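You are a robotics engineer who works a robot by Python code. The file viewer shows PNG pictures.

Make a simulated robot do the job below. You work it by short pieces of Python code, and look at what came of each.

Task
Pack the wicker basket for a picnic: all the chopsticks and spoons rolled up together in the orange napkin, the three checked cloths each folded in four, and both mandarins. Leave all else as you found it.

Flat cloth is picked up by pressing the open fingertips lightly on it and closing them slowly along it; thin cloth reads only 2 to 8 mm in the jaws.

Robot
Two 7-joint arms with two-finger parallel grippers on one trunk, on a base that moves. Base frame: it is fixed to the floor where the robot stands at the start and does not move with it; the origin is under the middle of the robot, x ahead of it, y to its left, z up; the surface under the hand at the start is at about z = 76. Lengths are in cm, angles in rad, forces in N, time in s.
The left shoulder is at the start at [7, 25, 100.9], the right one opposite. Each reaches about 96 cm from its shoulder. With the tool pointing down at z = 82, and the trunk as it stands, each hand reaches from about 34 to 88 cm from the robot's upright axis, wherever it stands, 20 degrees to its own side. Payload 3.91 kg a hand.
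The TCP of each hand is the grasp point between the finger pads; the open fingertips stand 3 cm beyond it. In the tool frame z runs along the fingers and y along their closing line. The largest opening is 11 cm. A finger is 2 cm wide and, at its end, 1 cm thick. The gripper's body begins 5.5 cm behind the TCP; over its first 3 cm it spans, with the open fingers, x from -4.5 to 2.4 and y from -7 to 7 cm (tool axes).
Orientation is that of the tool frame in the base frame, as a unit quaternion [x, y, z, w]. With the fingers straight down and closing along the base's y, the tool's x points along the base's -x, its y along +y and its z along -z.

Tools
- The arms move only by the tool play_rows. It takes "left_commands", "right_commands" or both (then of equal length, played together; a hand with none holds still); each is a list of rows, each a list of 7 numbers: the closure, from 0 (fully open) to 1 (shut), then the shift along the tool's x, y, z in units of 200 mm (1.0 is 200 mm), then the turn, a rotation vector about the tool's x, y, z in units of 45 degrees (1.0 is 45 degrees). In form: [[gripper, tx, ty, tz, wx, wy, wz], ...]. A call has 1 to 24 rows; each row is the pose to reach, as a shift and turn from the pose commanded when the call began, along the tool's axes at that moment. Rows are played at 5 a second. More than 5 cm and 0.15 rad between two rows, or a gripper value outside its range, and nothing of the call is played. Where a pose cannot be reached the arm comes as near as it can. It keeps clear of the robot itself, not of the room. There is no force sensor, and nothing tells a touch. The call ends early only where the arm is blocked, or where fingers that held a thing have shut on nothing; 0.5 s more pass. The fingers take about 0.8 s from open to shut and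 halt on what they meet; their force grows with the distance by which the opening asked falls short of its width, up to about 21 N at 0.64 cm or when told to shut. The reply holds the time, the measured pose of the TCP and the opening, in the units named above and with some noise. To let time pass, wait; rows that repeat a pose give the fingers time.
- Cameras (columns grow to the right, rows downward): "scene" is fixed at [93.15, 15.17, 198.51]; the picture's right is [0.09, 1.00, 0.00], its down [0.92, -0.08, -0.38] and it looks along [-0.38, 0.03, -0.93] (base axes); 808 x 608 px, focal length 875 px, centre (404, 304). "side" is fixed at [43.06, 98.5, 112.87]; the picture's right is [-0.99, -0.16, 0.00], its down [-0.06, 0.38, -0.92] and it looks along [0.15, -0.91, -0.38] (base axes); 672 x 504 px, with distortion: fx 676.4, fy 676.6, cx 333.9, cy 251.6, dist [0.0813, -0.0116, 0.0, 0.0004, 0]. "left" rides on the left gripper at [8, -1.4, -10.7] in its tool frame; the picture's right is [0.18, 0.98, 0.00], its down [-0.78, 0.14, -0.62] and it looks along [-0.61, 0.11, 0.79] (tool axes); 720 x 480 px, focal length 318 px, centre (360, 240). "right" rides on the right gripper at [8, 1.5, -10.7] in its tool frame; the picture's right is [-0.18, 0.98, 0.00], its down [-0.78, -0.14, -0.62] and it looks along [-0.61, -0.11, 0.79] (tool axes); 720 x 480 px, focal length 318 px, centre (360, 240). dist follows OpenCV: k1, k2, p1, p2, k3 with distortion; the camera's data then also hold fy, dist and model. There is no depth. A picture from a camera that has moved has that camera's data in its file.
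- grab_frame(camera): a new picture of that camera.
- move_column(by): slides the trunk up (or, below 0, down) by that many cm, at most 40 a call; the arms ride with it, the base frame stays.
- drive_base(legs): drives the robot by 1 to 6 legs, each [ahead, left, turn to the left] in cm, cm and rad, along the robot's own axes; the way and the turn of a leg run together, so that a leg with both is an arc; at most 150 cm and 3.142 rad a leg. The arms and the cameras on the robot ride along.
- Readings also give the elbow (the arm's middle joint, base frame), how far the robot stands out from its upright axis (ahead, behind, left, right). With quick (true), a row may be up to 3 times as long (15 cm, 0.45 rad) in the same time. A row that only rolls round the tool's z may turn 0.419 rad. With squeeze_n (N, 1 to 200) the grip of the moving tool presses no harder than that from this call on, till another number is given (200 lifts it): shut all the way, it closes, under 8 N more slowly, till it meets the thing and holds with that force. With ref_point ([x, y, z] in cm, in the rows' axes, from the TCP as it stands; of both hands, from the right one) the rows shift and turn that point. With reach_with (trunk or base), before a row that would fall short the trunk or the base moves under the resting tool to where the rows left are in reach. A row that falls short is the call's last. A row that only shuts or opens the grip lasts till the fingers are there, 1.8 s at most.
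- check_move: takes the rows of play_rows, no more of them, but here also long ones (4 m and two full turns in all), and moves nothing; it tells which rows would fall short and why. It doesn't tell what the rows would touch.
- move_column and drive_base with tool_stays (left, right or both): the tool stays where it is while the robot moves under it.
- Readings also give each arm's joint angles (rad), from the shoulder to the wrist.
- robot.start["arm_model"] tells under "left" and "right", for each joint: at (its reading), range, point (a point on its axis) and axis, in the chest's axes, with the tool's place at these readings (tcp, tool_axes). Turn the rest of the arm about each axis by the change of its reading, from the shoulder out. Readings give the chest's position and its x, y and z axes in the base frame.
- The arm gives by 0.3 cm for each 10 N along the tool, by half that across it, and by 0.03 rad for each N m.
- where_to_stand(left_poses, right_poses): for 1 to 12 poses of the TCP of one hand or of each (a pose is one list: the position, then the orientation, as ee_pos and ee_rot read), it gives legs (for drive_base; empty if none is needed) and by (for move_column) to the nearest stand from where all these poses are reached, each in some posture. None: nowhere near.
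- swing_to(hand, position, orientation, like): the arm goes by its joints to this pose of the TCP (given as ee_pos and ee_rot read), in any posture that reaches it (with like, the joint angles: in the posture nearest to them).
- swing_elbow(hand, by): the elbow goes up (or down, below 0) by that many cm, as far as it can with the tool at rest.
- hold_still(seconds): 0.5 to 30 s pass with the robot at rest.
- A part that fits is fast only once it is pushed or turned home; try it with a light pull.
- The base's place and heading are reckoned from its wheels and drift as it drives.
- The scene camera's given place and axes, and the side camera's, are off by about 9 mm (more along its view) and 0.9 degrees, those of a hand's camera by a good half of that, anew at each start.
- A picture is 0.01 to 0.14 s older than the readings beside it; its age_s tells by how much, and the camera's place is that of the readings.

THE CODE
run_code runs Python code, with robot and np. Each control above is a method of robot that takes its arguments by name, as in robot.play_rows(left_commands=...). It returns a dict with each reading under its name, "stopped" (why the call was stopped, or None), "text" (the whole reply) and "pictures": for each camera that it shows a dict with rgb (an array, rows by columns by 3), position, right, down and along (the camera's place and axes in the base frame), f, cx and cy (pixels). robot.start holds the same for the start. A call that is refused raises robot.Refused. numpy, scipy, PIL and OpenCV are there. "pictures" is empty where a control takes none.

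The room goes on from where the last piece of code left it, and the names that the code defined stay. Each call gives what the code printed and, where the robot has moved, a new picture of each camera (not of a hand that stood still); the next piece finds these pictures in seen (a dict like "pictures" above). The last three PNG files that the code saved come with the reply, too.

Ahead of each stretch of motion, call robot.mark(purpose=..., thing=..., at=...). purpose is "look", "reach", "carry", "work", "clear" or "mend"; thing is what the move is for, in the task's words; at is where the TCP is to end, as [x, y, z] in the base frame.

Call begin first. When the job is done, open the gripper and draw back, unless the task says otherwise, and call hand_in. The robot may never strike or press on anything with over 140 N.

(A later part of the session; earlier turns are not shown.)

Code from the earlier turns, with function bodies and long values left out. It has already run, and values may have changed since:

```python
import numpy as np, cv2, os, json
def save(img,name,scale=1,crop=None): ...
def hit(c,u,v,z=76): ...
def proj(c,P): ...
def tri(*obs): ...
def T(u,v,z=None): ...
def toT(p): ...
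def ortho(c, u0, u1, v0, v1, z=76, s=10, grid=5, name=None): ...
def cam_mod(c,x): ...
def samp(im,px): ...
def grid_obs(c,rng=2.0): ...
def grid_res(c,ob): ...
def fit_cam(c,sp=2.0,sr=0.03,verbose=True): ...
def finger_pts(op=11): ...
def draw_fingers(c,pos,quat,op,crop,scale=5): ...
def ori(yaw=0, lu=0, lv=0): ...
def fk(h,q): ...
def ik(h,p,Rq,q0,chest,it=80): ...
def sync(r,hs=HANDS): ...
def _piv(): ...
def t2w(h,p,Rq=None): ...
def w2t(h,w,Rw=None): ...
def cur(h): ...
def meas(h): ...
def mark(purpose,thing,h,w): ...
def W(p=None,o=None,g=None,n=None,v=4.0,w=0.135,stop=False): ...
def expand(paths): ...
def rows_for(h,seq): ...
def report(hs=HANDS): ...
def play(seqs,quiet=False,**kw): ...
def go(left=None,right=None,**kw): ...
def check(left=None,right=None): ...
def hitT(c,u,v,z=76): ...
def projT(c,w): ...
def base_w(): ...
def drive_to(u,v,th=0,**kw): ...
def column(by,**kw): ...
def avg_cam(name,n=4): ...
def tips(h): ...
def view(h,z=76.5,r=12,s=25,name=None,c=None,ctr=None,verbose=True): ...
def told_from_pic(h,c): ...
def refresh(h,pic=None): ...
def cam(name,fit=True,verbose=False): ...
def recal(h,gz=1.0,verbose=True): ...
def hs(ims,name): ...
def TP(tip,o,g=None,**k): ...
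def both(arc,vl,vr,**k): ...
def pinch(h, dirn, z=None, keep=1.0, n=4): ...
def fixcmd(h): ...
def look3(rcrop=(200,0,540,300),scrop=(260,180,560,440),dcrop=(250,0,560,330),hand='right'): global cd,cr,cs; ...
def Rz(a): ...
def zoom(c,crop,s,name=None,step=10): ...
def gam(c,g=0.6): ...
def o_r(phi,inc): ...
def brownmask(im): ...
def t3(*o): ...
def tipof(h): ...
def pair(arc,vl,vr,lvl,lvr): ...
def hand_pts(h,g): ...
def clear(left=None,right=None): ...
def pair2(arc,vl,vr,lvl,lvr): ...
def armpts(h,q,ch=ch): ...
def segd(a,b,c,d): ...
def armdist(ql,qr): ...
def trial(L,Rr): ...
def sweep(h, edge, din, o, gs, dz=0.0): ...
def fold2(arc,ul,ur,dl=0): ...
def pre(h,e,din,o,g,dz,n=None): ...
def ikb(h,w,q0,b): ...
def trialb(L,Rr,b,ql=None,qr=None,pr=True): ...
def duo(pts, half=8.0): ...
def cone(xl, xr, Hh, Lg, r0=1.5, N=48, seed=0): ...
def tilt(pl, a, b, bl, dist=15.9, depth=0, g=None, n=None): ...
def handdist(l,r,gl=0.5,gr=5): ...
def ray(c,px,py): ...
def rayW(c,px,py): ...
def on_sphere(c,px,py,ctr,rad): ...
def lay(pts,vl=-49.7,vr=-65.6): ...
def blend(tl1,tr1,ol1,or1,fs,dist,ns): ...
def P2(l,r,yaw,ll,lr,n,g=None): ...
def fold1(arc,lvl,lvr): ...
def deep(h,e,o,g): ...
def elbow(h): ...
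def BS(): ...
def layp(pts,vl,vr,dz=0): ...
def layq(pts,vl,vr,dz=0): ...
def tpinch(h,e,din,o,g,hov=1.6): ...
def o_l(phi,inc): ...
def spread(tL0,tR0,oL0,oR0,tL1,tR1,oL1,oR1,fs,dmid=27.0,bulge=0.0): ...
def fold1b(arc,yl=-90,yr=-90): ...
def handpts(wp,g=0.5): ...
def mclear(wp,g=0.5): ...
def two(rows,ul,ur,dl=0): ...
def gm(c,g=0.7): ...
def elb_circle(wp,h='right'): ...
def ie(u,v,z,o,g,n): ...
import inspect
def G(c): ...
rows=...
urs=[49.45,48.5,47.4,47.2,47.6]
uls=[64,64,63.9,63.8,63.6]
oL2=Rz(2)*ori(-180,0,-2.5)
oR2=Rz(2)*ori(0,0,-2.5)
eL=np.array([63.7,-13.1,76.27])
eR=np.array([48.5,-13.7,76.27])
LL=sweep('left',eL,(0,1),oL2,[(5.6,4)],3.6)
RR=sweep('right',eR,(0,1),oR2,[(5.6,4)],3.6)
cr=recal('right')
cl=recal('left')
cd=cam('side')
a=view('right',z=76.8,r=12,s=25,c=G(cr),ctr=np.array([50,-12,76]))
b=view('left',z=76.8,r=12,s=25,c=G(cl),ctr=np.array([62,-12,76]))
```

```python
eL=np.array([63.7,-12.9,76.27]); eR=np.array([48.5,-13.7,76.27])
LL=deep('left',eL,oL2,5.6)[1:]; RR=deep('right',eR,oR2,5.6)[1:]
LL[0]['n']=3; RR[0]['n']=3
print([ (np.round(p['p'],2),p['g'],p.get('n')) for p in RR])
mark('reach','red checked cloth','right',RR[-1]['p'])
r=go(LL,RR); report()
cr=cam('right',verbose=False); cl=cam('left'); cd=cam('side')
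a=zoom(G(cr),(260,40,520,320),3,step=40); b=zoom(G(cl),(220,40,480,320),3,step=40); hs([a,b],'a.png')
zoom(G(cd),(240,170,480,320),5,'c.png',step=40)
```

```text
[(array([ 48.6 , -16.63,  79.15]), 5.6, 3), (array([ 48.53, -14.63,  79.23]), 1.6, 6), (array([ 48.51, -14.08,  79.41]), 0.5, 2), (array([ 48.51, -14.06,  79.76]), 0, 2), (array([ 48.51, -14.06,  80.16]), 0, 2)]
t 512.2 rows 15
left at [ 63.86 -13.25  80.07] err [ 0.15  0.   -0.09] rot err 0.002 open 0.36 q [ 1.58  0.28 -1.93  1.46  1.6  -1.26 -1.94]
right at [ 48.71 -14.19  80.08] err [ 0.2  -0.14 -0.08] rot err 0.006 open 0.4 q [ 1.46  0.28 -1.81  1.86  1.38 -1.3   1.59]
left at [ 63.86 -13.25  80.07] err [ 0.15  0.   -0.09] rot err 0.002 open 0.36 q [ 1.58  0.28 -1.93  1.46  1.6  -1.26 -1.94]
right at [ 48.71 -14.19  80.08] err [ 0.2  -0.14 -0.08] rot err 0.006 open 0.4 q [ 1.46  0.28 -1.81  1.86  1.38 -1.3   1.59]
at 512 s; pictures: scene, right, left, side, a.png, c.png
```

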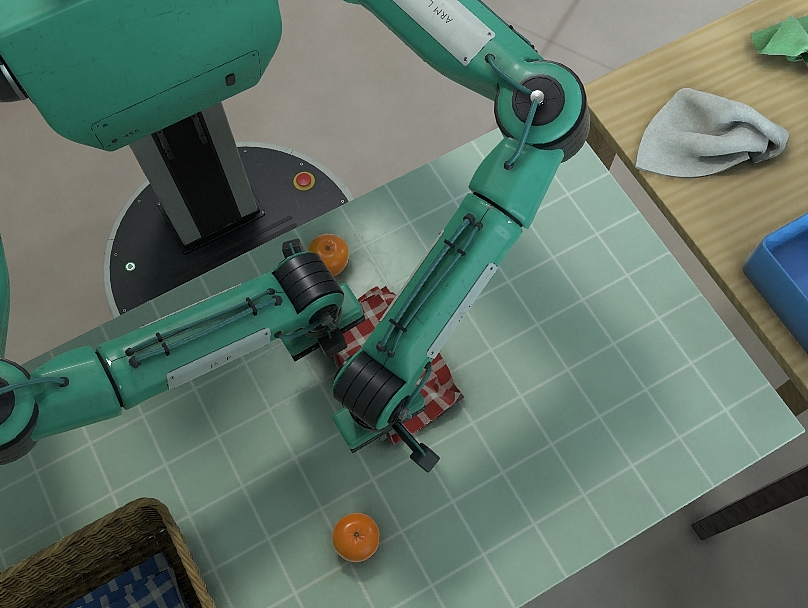

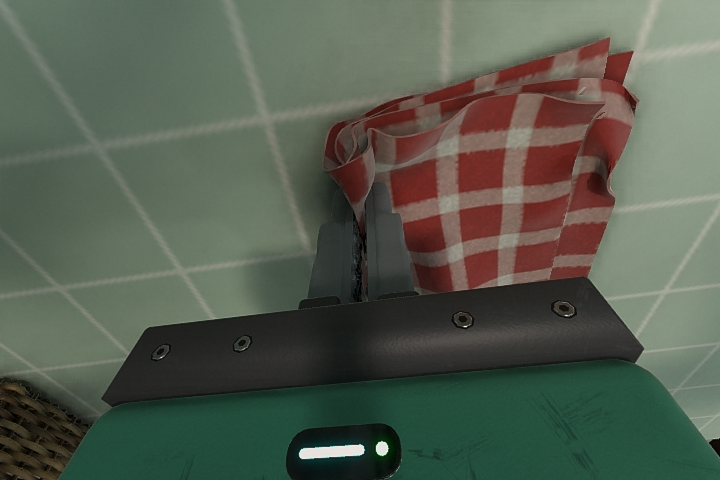

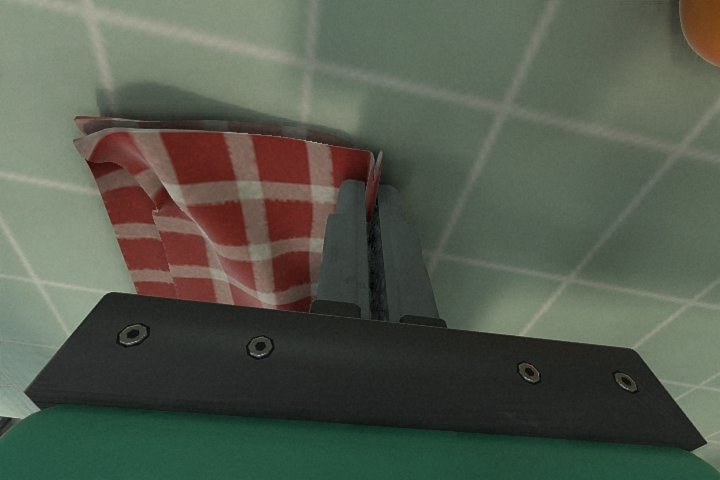

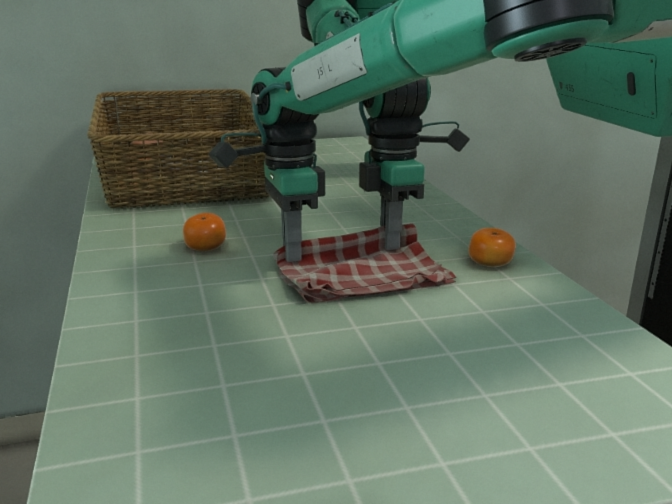

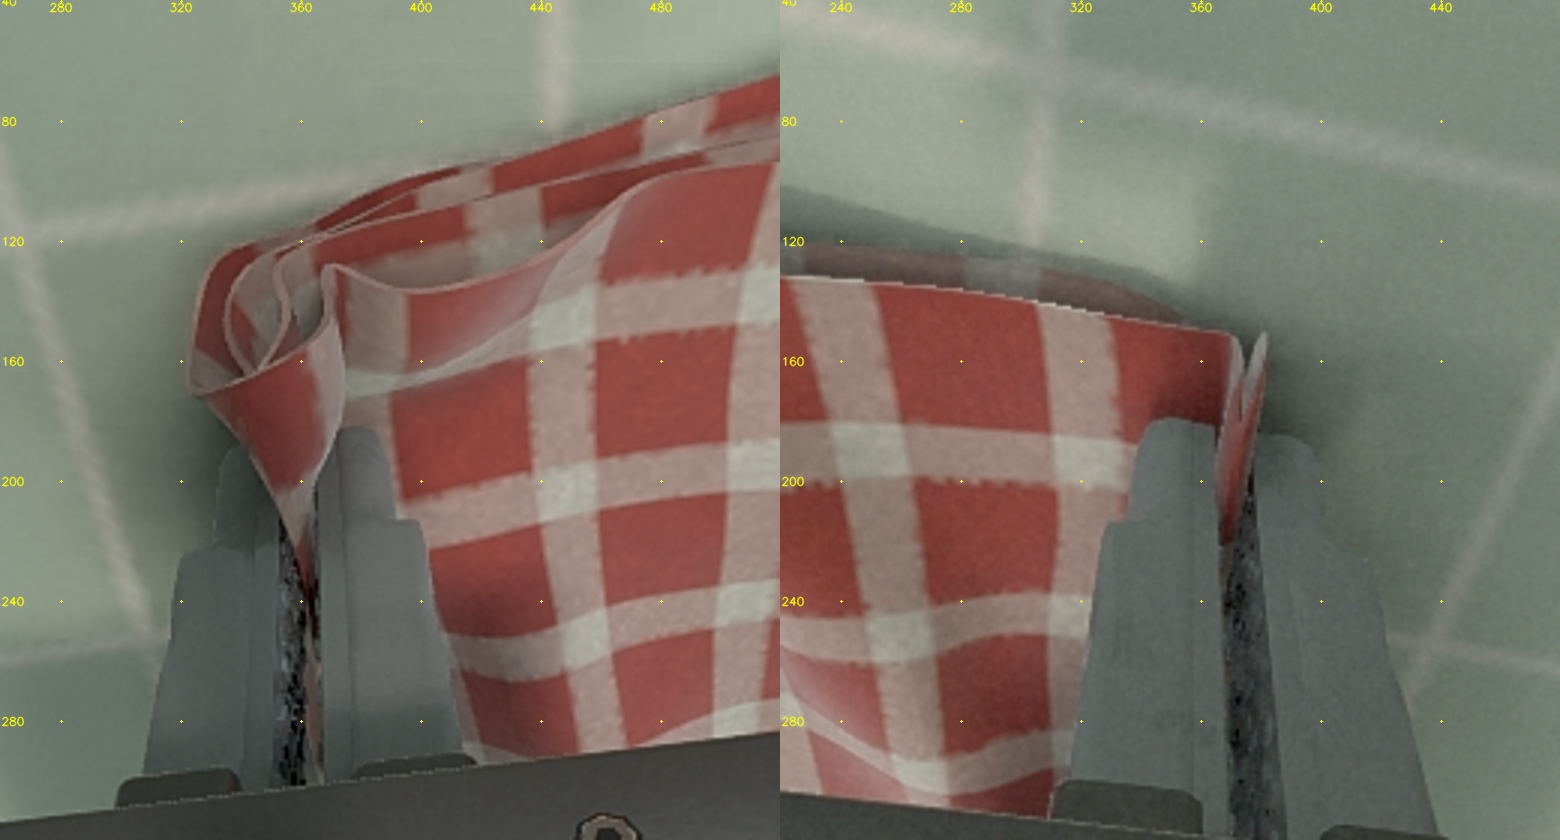

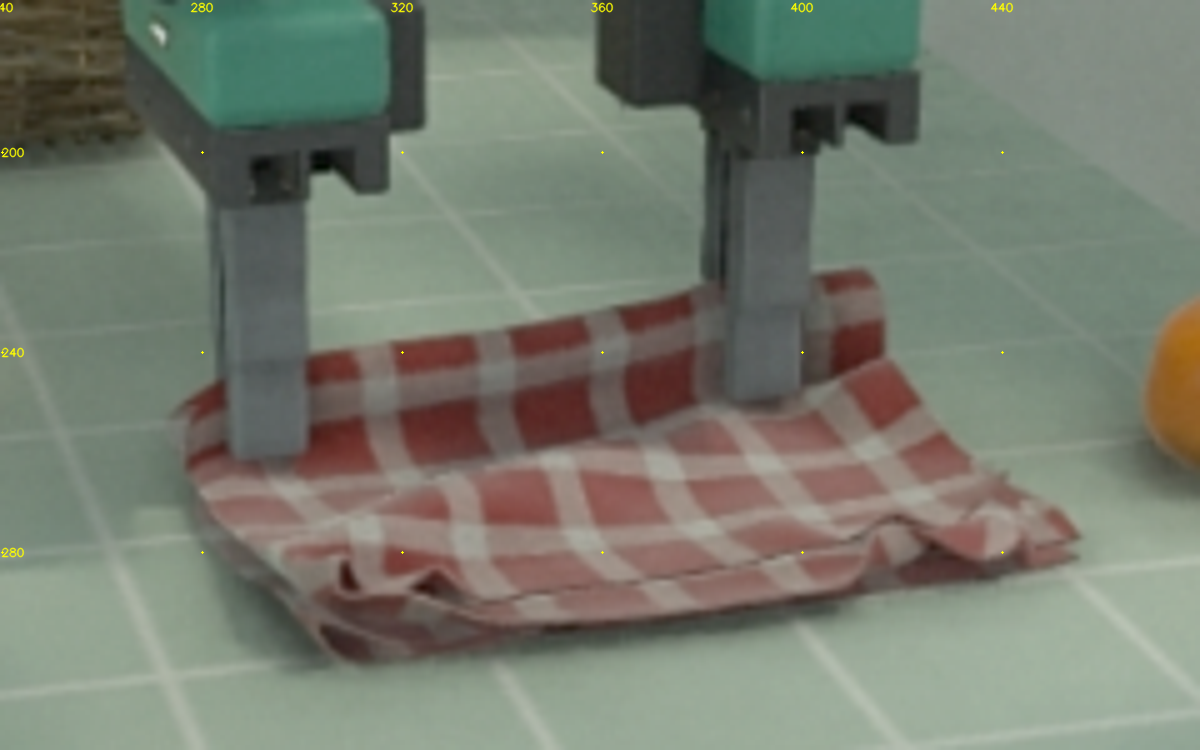

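```python
zoom(G(cr),(305,100,405,250),8,'a.png',step=10)
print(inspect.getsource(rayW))
C=toT(cr['position'])
for px in [(345,164),(335,145),(356,148),(323,168),(345,160),(365,148),(368,128),(340,122),(360,215),(362,240)]:
    d=toT(cr['along']+cr['right']*(px[0]-cr['cx'])/cr['f']+cr['down']*(px[1]-cr['cy'])/cr['f'])
    print(px,[np.round(C+d*(u-C[0])/d[0],1) for u in (44.8,45.5,47.6)])
# side camera: height of crease at the near end
Cs=toT(cd['position'])
for px in [(416,224),(416,241),(378,227),(300,242),(274,253)]:
    a=hitT(cd,px,76) ; d=a-Cs
    print(px,[np.round(Cs+d*(v-Cs[1])/d[1],1) for v in (-14,)])
```

```text
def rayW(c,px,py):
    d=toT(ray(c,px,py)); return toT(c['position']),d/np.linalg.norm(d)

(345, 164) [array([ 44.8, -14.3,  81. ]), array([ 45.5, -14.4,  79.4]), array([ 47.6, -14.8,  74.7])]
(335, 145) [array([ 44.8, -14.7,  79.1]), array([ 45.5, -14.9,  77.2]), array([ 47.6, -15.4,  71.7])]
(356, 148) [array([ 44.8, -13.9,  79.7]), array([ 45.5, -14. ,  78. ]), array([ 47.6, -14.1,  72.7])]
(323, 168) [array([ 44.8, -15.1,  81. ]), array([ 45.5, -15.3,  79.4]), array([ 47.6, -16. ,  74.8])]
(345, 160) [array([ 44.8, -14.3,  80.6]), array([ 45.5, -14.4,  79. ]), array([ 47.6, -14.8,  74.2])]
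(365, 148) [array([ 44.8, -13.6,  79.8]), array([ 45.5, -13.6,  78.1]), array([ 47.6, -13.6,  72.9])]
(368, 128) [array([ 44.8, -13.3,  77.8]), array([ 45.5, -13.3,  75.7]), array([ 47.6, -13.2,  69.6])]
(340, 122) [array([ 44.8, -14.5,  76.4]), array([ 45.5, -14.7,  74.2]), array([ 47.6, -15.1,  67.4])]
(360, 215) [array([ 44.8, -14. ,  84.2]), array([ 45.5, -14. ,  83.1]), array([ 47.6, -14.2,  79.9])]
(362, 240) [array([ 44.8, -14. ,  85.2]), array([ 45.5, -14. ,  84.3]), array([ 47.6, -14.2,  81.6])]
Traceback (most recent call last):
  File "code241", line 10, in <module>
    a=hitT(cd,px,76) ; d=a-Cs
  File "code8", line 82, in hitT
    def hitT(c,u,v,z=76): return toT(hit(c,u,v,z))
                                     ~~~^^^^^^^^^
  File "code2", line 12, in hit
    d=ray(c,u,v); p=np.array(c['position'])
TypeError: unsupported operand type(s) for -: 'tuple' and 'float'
at 512 s; pictures: a.png
```

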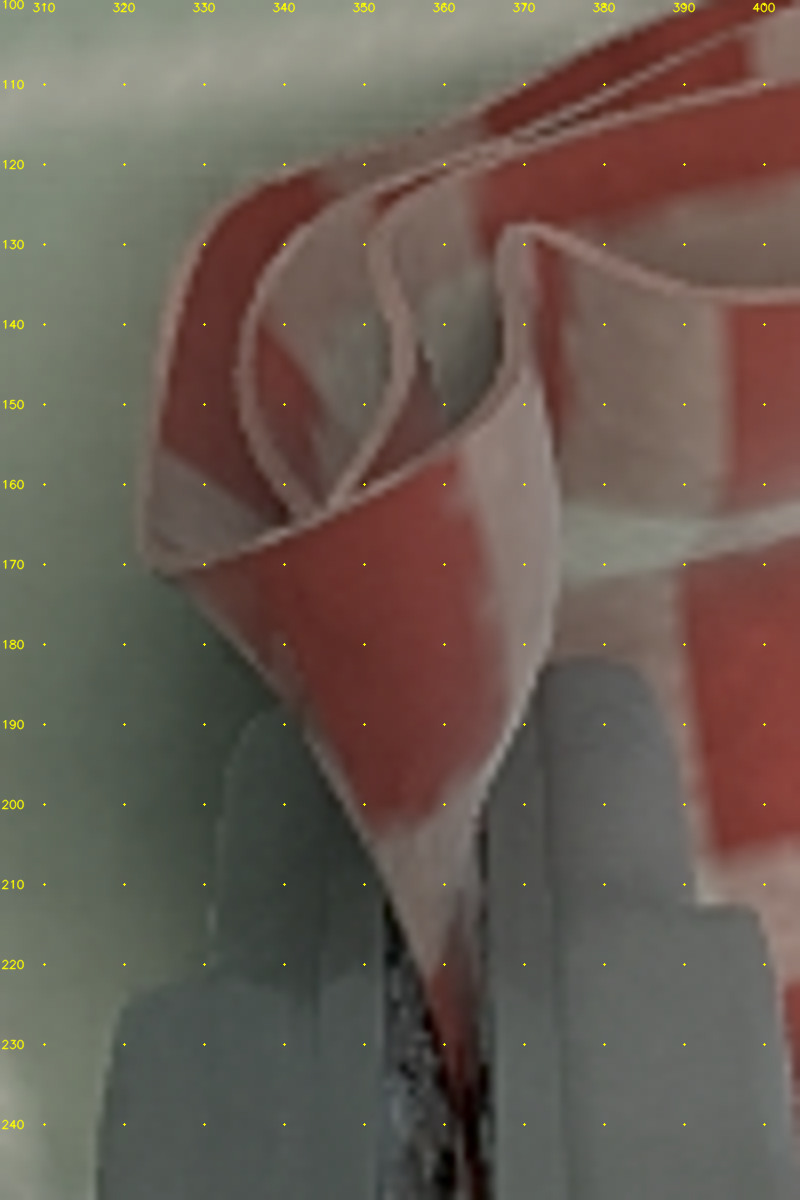

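```python
LL,RR=duo([(56.1,-12.9,79.5,2,2,2),(56.1,-11.3,83.5,2,1,3),(56.1,-10.7,87.5,3,0,3),(56.3,-12,91.5,7,0,3)],half=7.5)
trialb(LL,RR,BS())
L2,R2=duo([(57.6,-17,96,28,1,3),(59.5,-22.5,101.5,60,5,5),(61.5,-30,104.3,95,10,5),(62.6,-34.2,104.5,110,12,3)],half=7.3)
trialb(LL+L2,RR+R2,BS())
mark('carry','red checked cloth','right',R2[-1]['p'])
r=go(LL,RR); report()
cr=cam('right',verbose=False); cl=cam('left'); cd=cam('side')
a=zoom(G(cr),(260,40,520,320),3,step=40); b=zoom(G(cl),(220,40,480,320),3,step=40); hs([a,b],'a.png')
zoom(G(cd),(220,110,480,320),4,'c.png',step=40)
```

```text
[ 64. -13.  82.] eL 0.0 eR 0.0 d 13.6 q2,q4 L [0.33 1.48] R [0.26 1.84] elb [ 47.  19. 108.] [ 48. -51. 107.]
   [ 64. -11.  86.] eL 0.0 eR 0.0 d 13.5 q2,q4 L [0.39 1.53] R [0.21 1.83] elb [ 46.  21. 110.] [ 49. -49. 111.]
   [ 64. -10.  90.] eL 0.0 eR 0.0 d 13.6 q2,q4 L [0.42 1.56] R [0.19 1.82] elb [ 46.  22. 113.] [ 49. -48. 115.]
   [ 64. -11.  94.] eL 0.0 eR 0.0 d 14.0 q2,q4 L [0.4  1.55] R [0.24 1.86] elb [ 46.  21. 116.] [ 49. -50. 118.]
   [ 64. -13.  82.] eL 0.0 eR 0.0 d 13.6 q2,q4 L [0.33 1.48] R [0.26 1.84] elb [ 47.  19. 108.] [ 48. -51. 107.]
   [ 64. -11.  86.] eL 0.0 eR 0.0 d 13.5 q2,q4 L [0.39 1.53] R [0.21 1.83] elb [ 46.  21. 110.] [ 49. -49. 111.]
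   [ 64. -10.  90.] eL 0.0 eR 0.0 d 13.6 q2,q4 L [0.42 1.56] R [0.19 1.82] elb [ 46.  22. 113.] [ 49. -48. 115.]
   [ 64. -11.  94.] eL 0.0 eR 0.0 d 14.0 q2,q4 L [0.4  1.55] R [0.24 1.86] elb [ 46.  21. 116.] [ 49. -50. 118.]
   [ 64. -14.  99.] eL 0.0 eR 0.0 d 14.6 q2,q4 L [0.33 1.48] R [0.44 1.92] elb [ 47.  19. 119.] [ 46. -57. 121.]
   [ 63. -16. 104.] eL 0.0 eR 0.0 d 14.6 q2,q4 L [0.24 1.38] R [0.61 1.81] elb [ 47.  15. 123.] [ 42. -64. 122.]
   [ 61. -23. 107.] eL 0.0 eR 0.0 d 14.6 q2,q4 L [0.11 1.26] R [0.63 1.53] elb [ 47.  10. 124.] [ 41. -64. 124.]
   [ 61. -27. 107.] eL 0.0 eR 0.0 d 14.6 q2,q4 L [0.03 1.19] R [0.61 1.4 ] elb [ 48.   7. 122.] [ 41. -64. 125.]
t 515.6 rows 11
left at [ 63.89 -11.1   94.36] err [ 0.14 -0.02 -0.14] rot err 0.007 open 0.36 q [ 1.76  0.39 -1.8   1.56  1.75 -1.41 -1.89]
right at [ 48.92 -13.03  94.38] err [ 0.06 -0.11 -0.12] rot err 0.004 open 0.4 q [ 1.67  0.26 -1.65  1.88  1.64 -1.49  1.51]
left at [ 63.89 -11.1   94.36] err [ 0.14 -0.02 -0.14] rot err 0.007 open 0.36 q [ 1.76  0.39 -1.8   1.56  1.75 -1.41 -1.89]
right at [ 48.92 -13.03  94.38] err [ 0.06 -0.11 -0.12] rot err 0.004 open 0.4 q [ 1.67  0.26 -1.65  1.88  1.64 -1.49  1.51]
at 516 s; pictures: scene, right, left, side, a.png, c.png
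```

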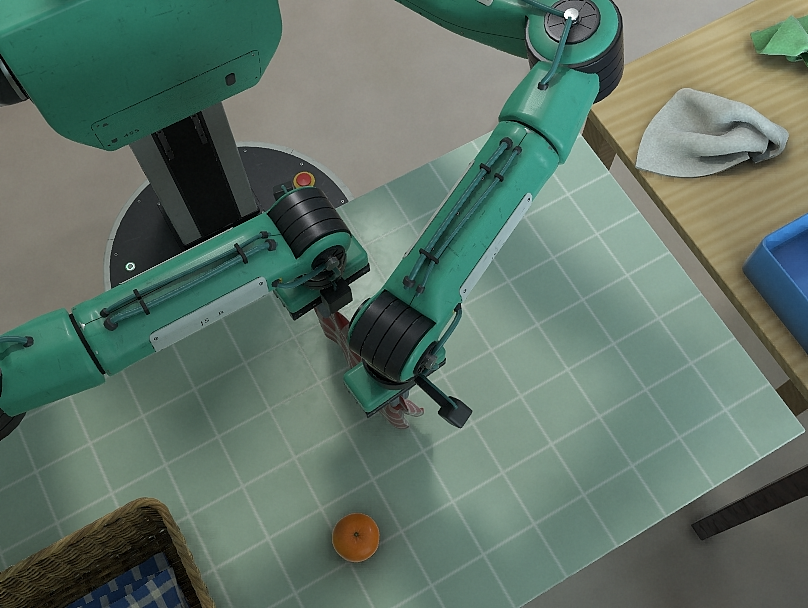

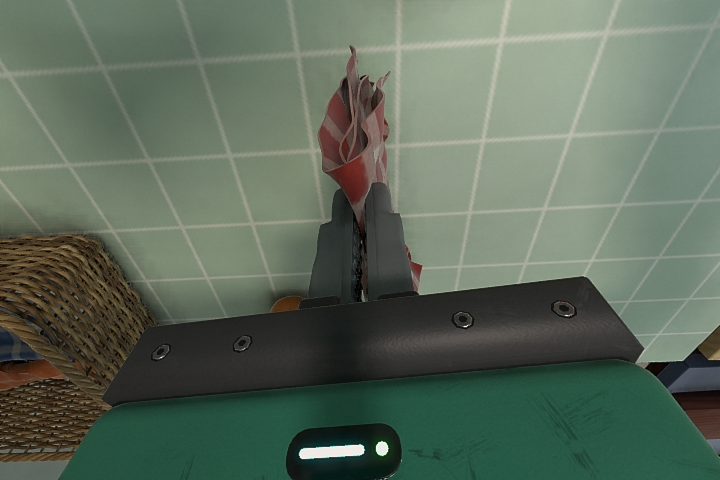

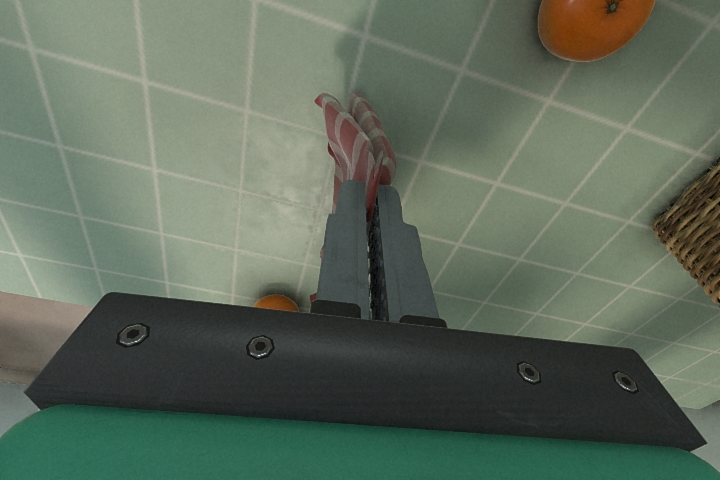

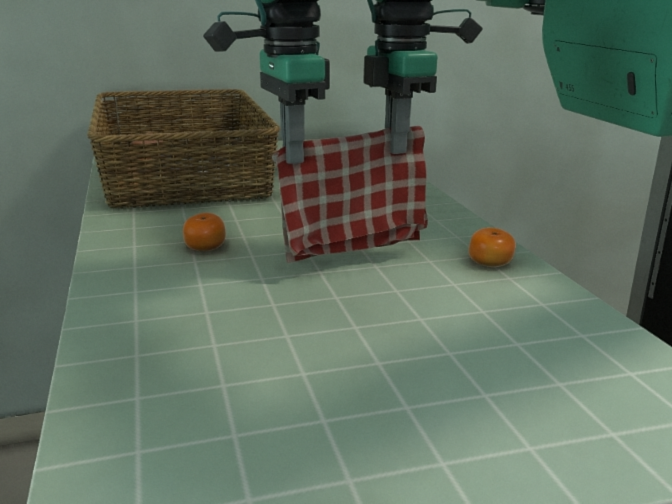

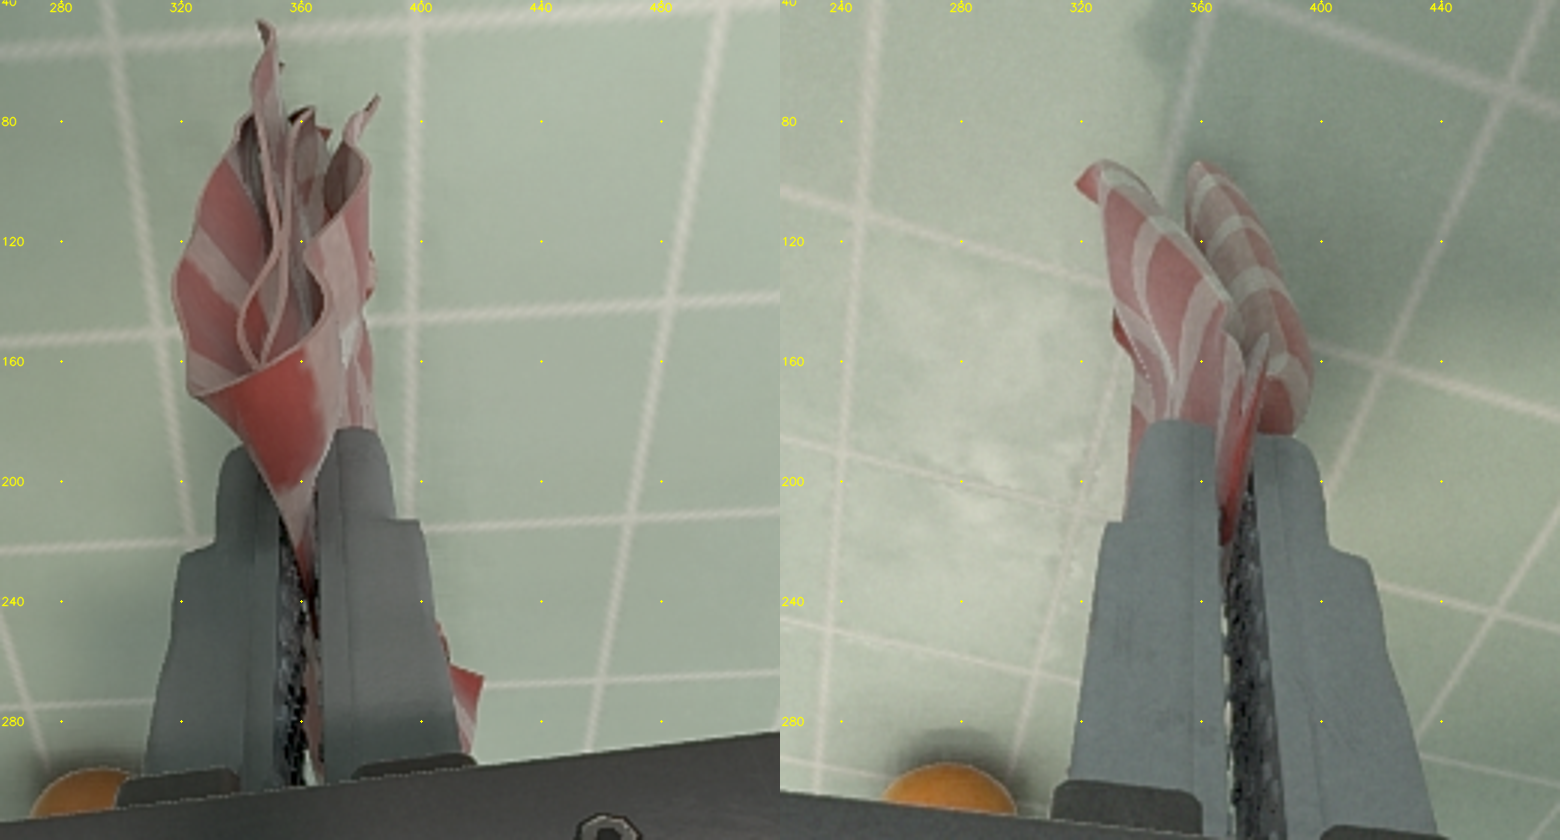

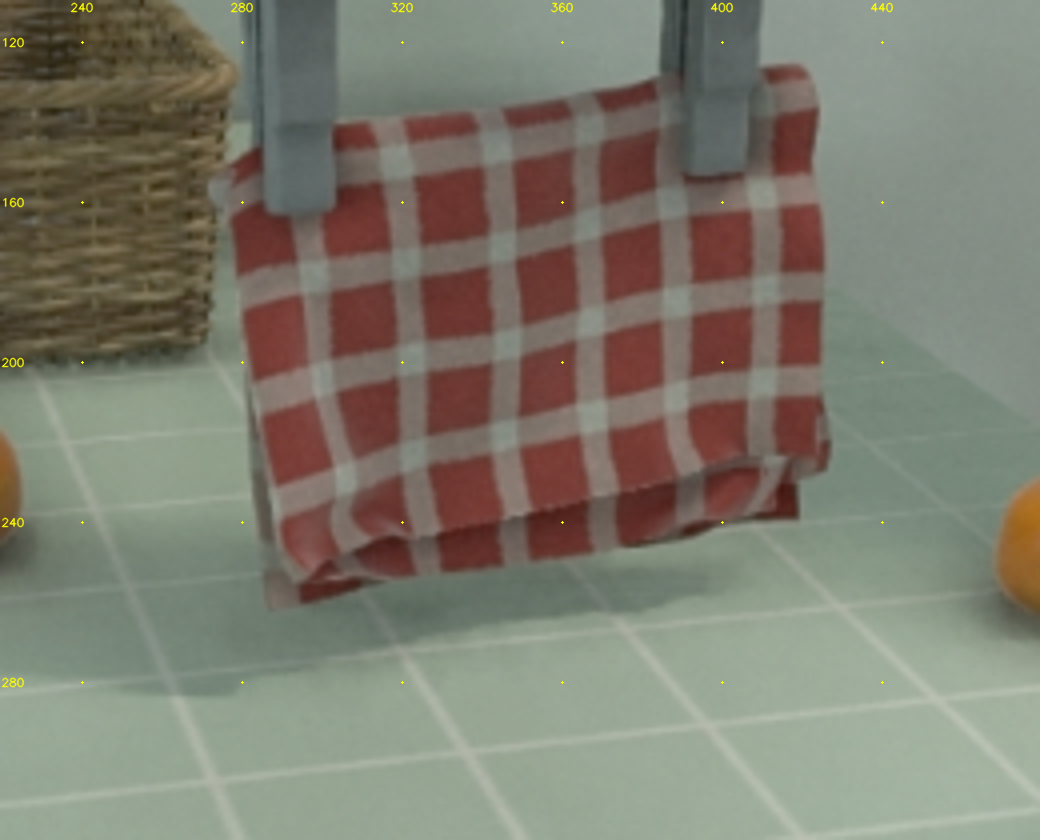

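```python
r=go(L2,R2); report()
cd=cam('side'); print(base_w())
zoom(G(cd),(120,20,420,260),4,'c.png',step=40)
assert r['left_opening']>0.2 and r['right_opening']>0.2
drive_to(12,-22,np.radians(-20)); print(base_w())
cr=recal('right'); cl=recal('left'); cd=cam('side'); report()
print(tipof('left'),tipof('right'))
save(G(cr)['rgb'],'a.png',1.5); save(G(cl)['rgb'],'b.png',1.5)
zoom(G(cd),(60,0,360,240),4,'c.png',step=40)
```

```text
t 519.8 rows 16
left at [ 60.88 -27.33 107.35] err [ 0.19 -0.2  -0.08] rot err 0.004 open 0.36 q [ 1.97  0.02 -1.81  1.2   2.23 -1.53 -0.12]
right at [ 65.73 -41.02 107.34] err [ 0.05 -0.17 -0.1 ] rot err 0.003 open 0.4 q [ 1.89  0.64 -1.72  1.42  1.9  -1.84 -1.12]
left at [ 60.88 -27.33 107.35] err [ 0.19 -0.2  -0.08] rot err 0.004 open 0.36 q [ 1.97  0.02 -1.81  1.2   2.23 -1.53 -0.12]
right at [ 65.73 -41.02 107.34] err [ 0.05 -0.17 -0.1 ] rot err 0.003 open 0.4 q [ 1.89  0.64 -1.72  1.42  1.9  -1.84 -1.12]
(array([  2.25, -17.57]), np.float64(0.012667687001417632))
stopped None t 522.1 base (array([ 12.28, -22.08]), np.float64(-0.34733231299858236))
(array([ 12.28, -22.08]), np.float64(-0.34733231299858236))
n 136 med 0.02 dpos(T) [ 0.04 -1.33  0.4 ] drot deg [-0.74 -0.43 -0.03]
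right tcp by grid [ 63.15 -67.66 107.54] minus believed [ 0.12 -1.47  0.28]
n 158 med 0.04 dpos(T) [ 0.04 -0.51  0.39] drot deg [ 0.07  0.13 -0.02]
left tcp by grid [ 63.43 -52.31 107.68] minus believed [ 0.01 -0.5   0.38]
left at [ 63.43 -52.31 107.68] err [-0.05  0.05  0.07] rot err 0.004 open 0.36 q [ 1.97  0.02 -1.81  1.2   2.23 -1.53 -0.12]
right at [ 63.15 -67.66 107.54] err [-0.07  0.17  0.05] rot err 0.004 open 0.4 q [ 1.89  0.64 -1.72  1.42  1.9  -1.84 -1.11]
[ 62.85 -52.35 104.68] [ 62.59 -67.82 104.56]
at 523 s; pictures: scene, right, left, side, a.png, b.png, c.png
```

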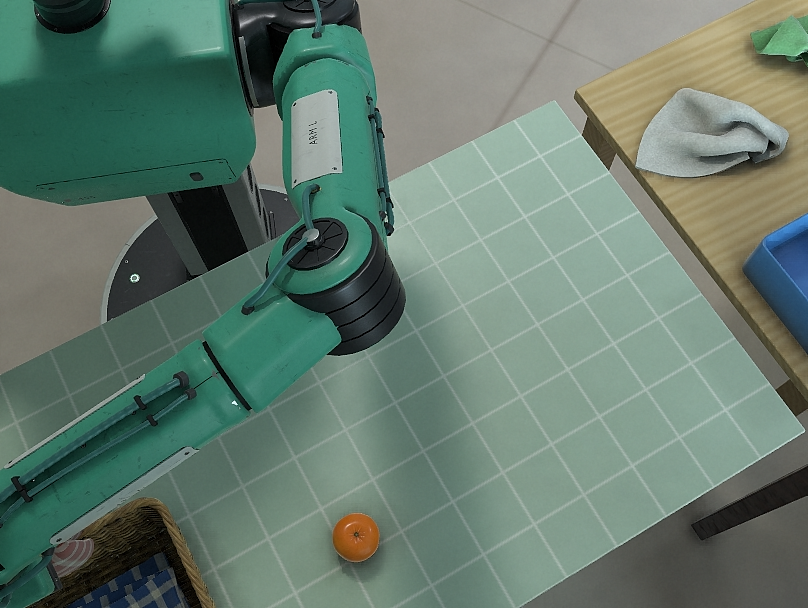

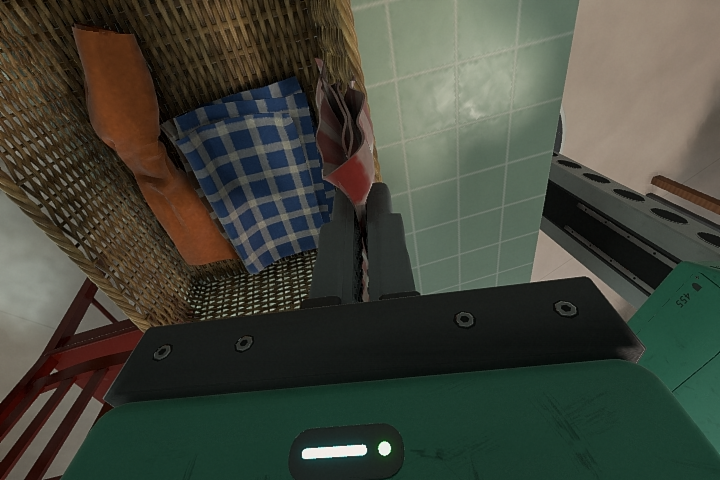

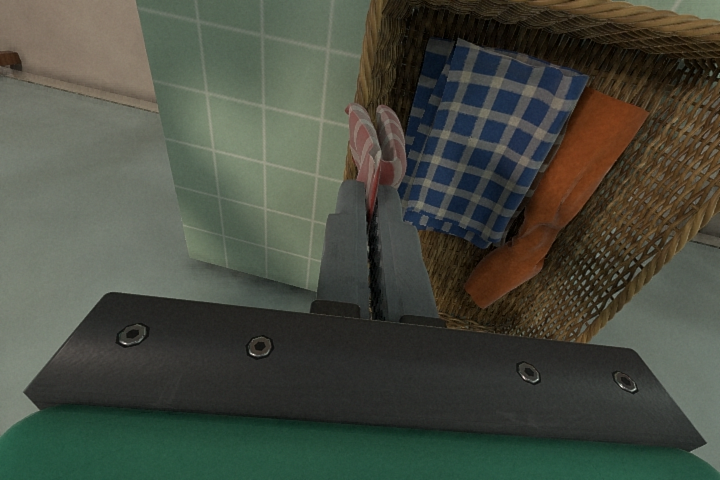

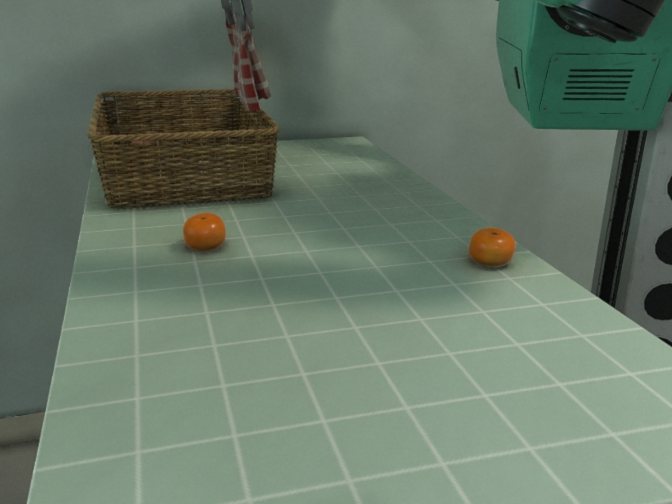

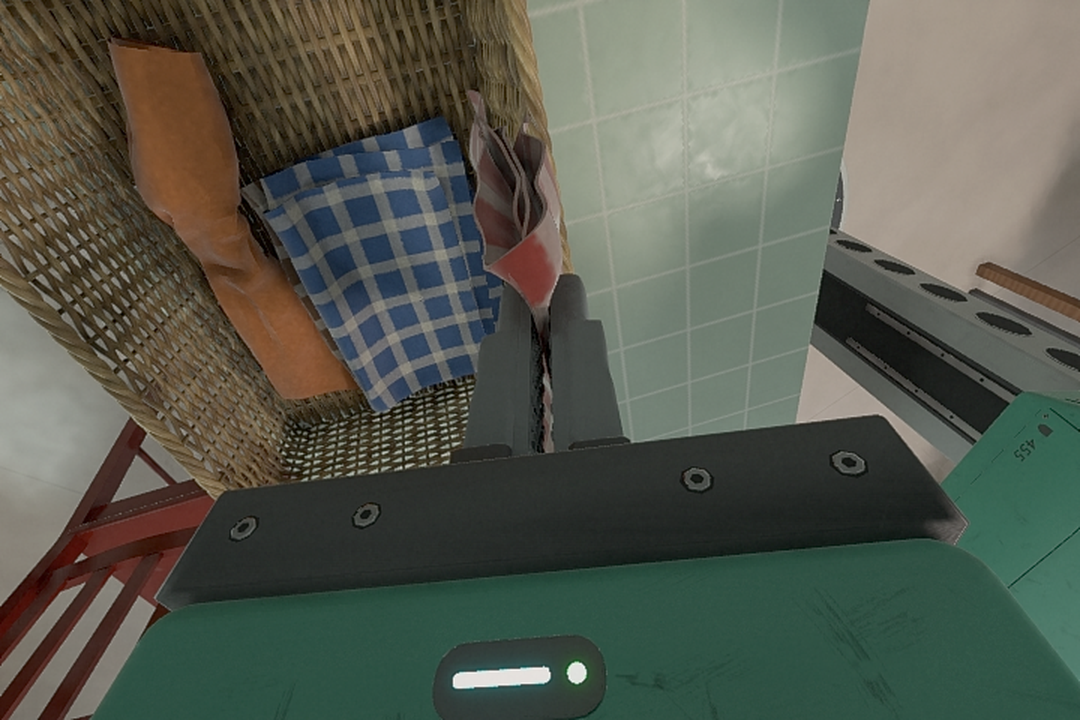

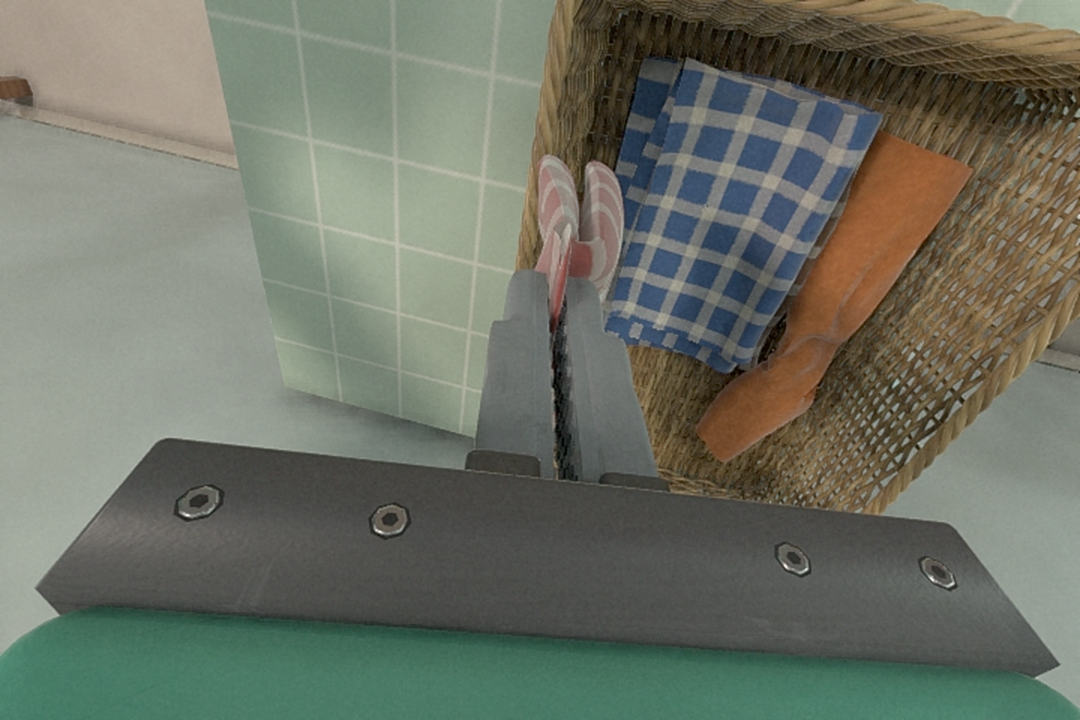

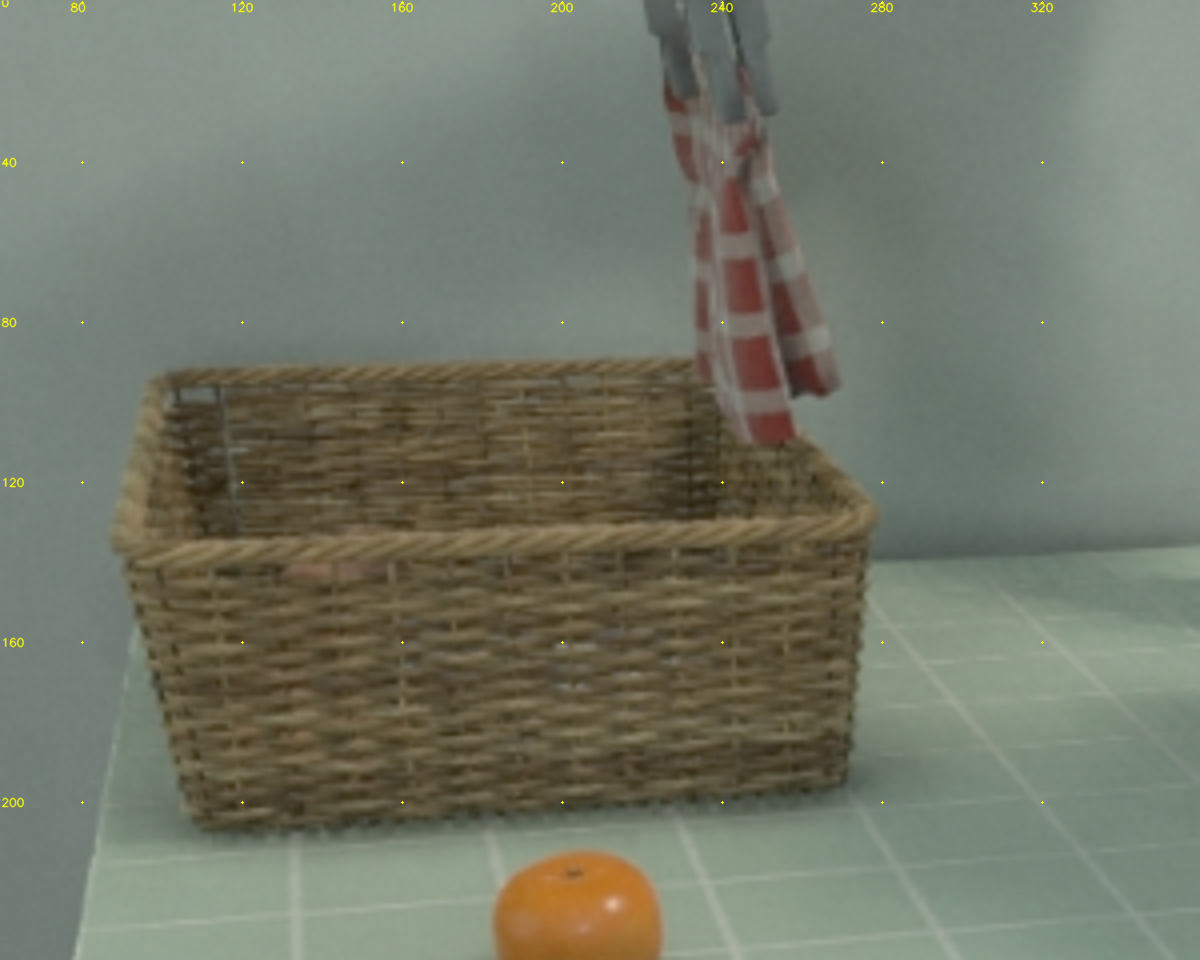

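```python
def atv(c,px,v):
    C,d=rayW(c,*px); return np.round(C+d*(v-C[1])/d[1],1)
for px,v in [((247,110),-50.5),((259,109),-50.5),((257,97),-72),((270,96),-72),((243,29),-51.5),((252,27),-67)]:
    print(px,atv(cd,px,v))
def atz(c,px,z):
    C,d=rayW(c,*px); return np.round(C+d*(z-C[2])/d[2],1)
for px in [(547/1.5,157/1.5),(597/1.5,162/1.5)]: print('L',atz(cl,px,90.7))
for px in [(474/1.5,92/1.5),(500/1.5,130/1.5),(525/1.5,123/1.5),(545/1.5,140/1.5)]: print('R',atz(cr,px,91.2))
a=ortho(G(cl),55,92,-86,-42,z=79,s=16,grid=5); b=ortho(G(cr),55,92,-86,-42,z=79,s=16,grid=5); hs([a,b],'a.png')
```

```text
(247, 110) [ 63.6 -50.5  91. ]
(259, 109) [ 61.4 -50.5  91.1]
(257, 97) [ 58.1 -72.   89.7]
(270, 96) [ 55.3 -72.   89.9]
(243, 29) [ 63.5 -51.5 104.8]
(252, 27) [ 59.4 -67.  104. ]
L [ 59.9 -51.7  90.7]
L [ 62.6 -51.4  90.7]
R [ 62.4 -72.7  91.2]
R [ 61.6 -70.7  91.2]
R [ 60.2 -70.7  91.2]
R [ 59.3 -69.6  91.2]
at 523 s; pictures: a.png
```

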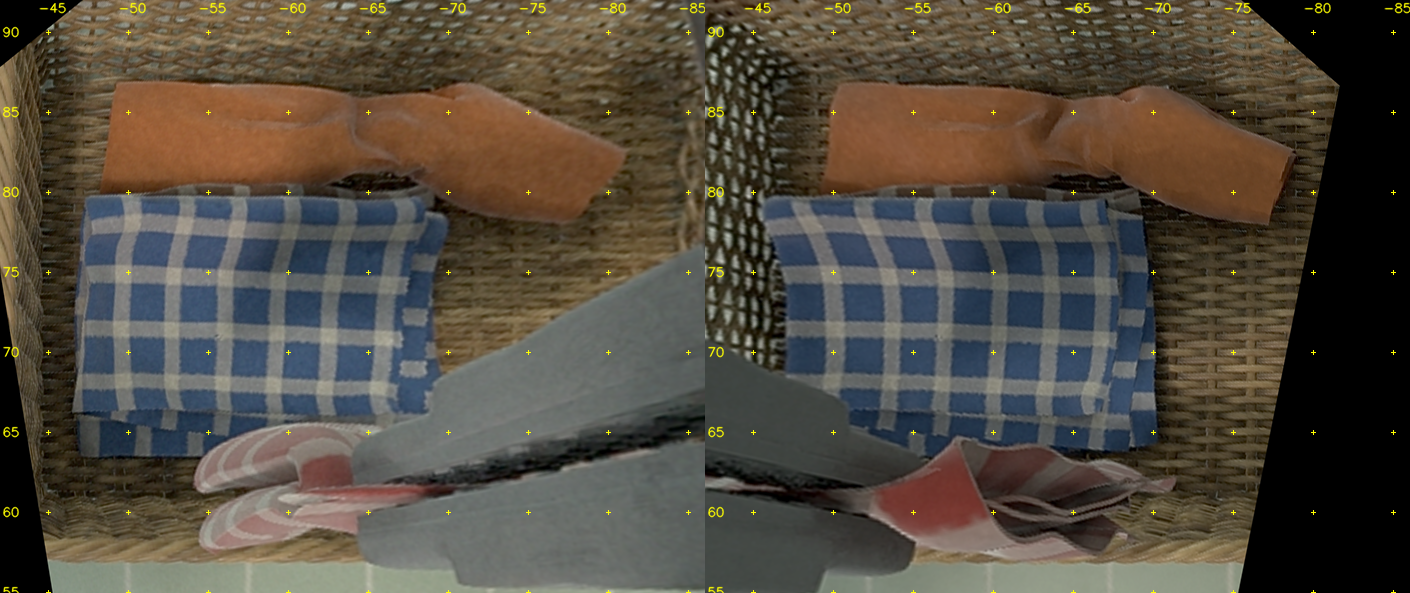

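```python
LL,RR=layq([(66.0,66.2,103,12,3),(66.4,66.6,97,12,3),(65.7,65.9,92,13,3),(67.8,67.9,89.4,14,2),(70.6,70.6,86.4,16,2),(72.9,72.9,83,18,2),(74.3,74.3,80.4,19,2)],-50.0,-65.1,1.0)
trialb(LL,RR,BS())
```

```text
[ 67. -50. 107.] eL 0.0 eR 0.0 d 15.1 q2,q4 L [0.1 1.2] R [0.52 1.3 ] elb [ 65. -14. 122.] [ 36. -78. 124.]
   [ 67. -50. 101.] eL 0.0 eR 0.0 d 15.1 q2,q4 L [0.11 1.23] R [0.53 1.32] elb [ 65. -13. 118.] [ 37. -78. 121.]
   [ 66. -50.  96.] eL 0.0 eR 0.0 d 15.1 q2,q4 L [0.11 1.26] R [0.54 1.35] elb [ 66. -13. 115.] [ 37. -79. 118.]
   [ 69. -50.  93.] eL 0.0 eR 0.0 d 15.1 q2,q4 L [0.1  1.18] R [0.49 1.25] elb [ 66. -14. 113.] [ 39. -77. 116.]
   [ 71. -50.  90.] eL 0.0 eR 0.0 d 15.1 q2,q4 L [0.07 1.04] R [0.39 1.07] elb [ 65. -15. 110.] [ 41. -75. 113.]
   [ 74. -50.  87.] eL 0.0 eR 0.0 d 15.1 q2,q4 L [0.03 0.88] R [0.29 0.86] elb [ 64. -16. 108.] [ 44. -71. 110.]
   [ 75. -50.  84.] eL 0.0 eR 0.0 d 15.1 q2,q4 L [-0.01  0.76] R [0.21 0.7 ] elb [ 64. -18. 106.] [ 45. -69. 108.]
at 523 s; pictures: none, as the robot has not moved
```

```python
clear(LL,RR)
mark('carry','red checked cloth','right',RR[-1]['p'])
r=go(LL,RR); report()
cr=cam('right',fit=False); cl=cam('left',fit=False)
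save(G(cr)['rgb'],'a.png',1.5); save(G(cl)['rgb'],'b.png',1.5)
a=ortho(G(cl),55,92,-86,-42,z=79.8,s=16,grid=5); b=ortho(G(cr),55,92,-86,-42,z=79.8,s=16,grid=5); hs([a,b],'c.png')
```

```text
left tips over table 5.1 body 11.2 mandarin 20.1 basket 2.8
right tips over table 5.1 body 11.2 mandarin 35.5 basket 5.2
t 526.4 rows 17
left at [ 75.33 -49.88  84.25] err [0.06 0.12 0.02] rot err 0.004 open 0.36 q [ 1.55 -0.04 -1.93  0.76  2.12 -1.46 -0.51]
right at [ 75.33 -64.93  84.33] err [0.05 0.17 0.09] rot err 0.002 open 0.4 q [ 1.51  0.21 -1.82  0.73  1.78 -1.68 -1.41]
left at [ 75.33 -49.88  84.25] err [0.06 0.12 0.02] rot err 0.004 open 0.36 q [ 1.55 -0.04 -1.93  0.76  2.12 -1.46 -0.51]
right at [ 75.33 -64.93  84.33] err [0.05 0.17 0.09] rot err 0.002 open 0.4 q [ 1.51  0.21 -1.82  0.73  1.78 -1.68 -1.41]
at 526 s; pictures: scene, right, left, side, a.png, b.png, c.png
```

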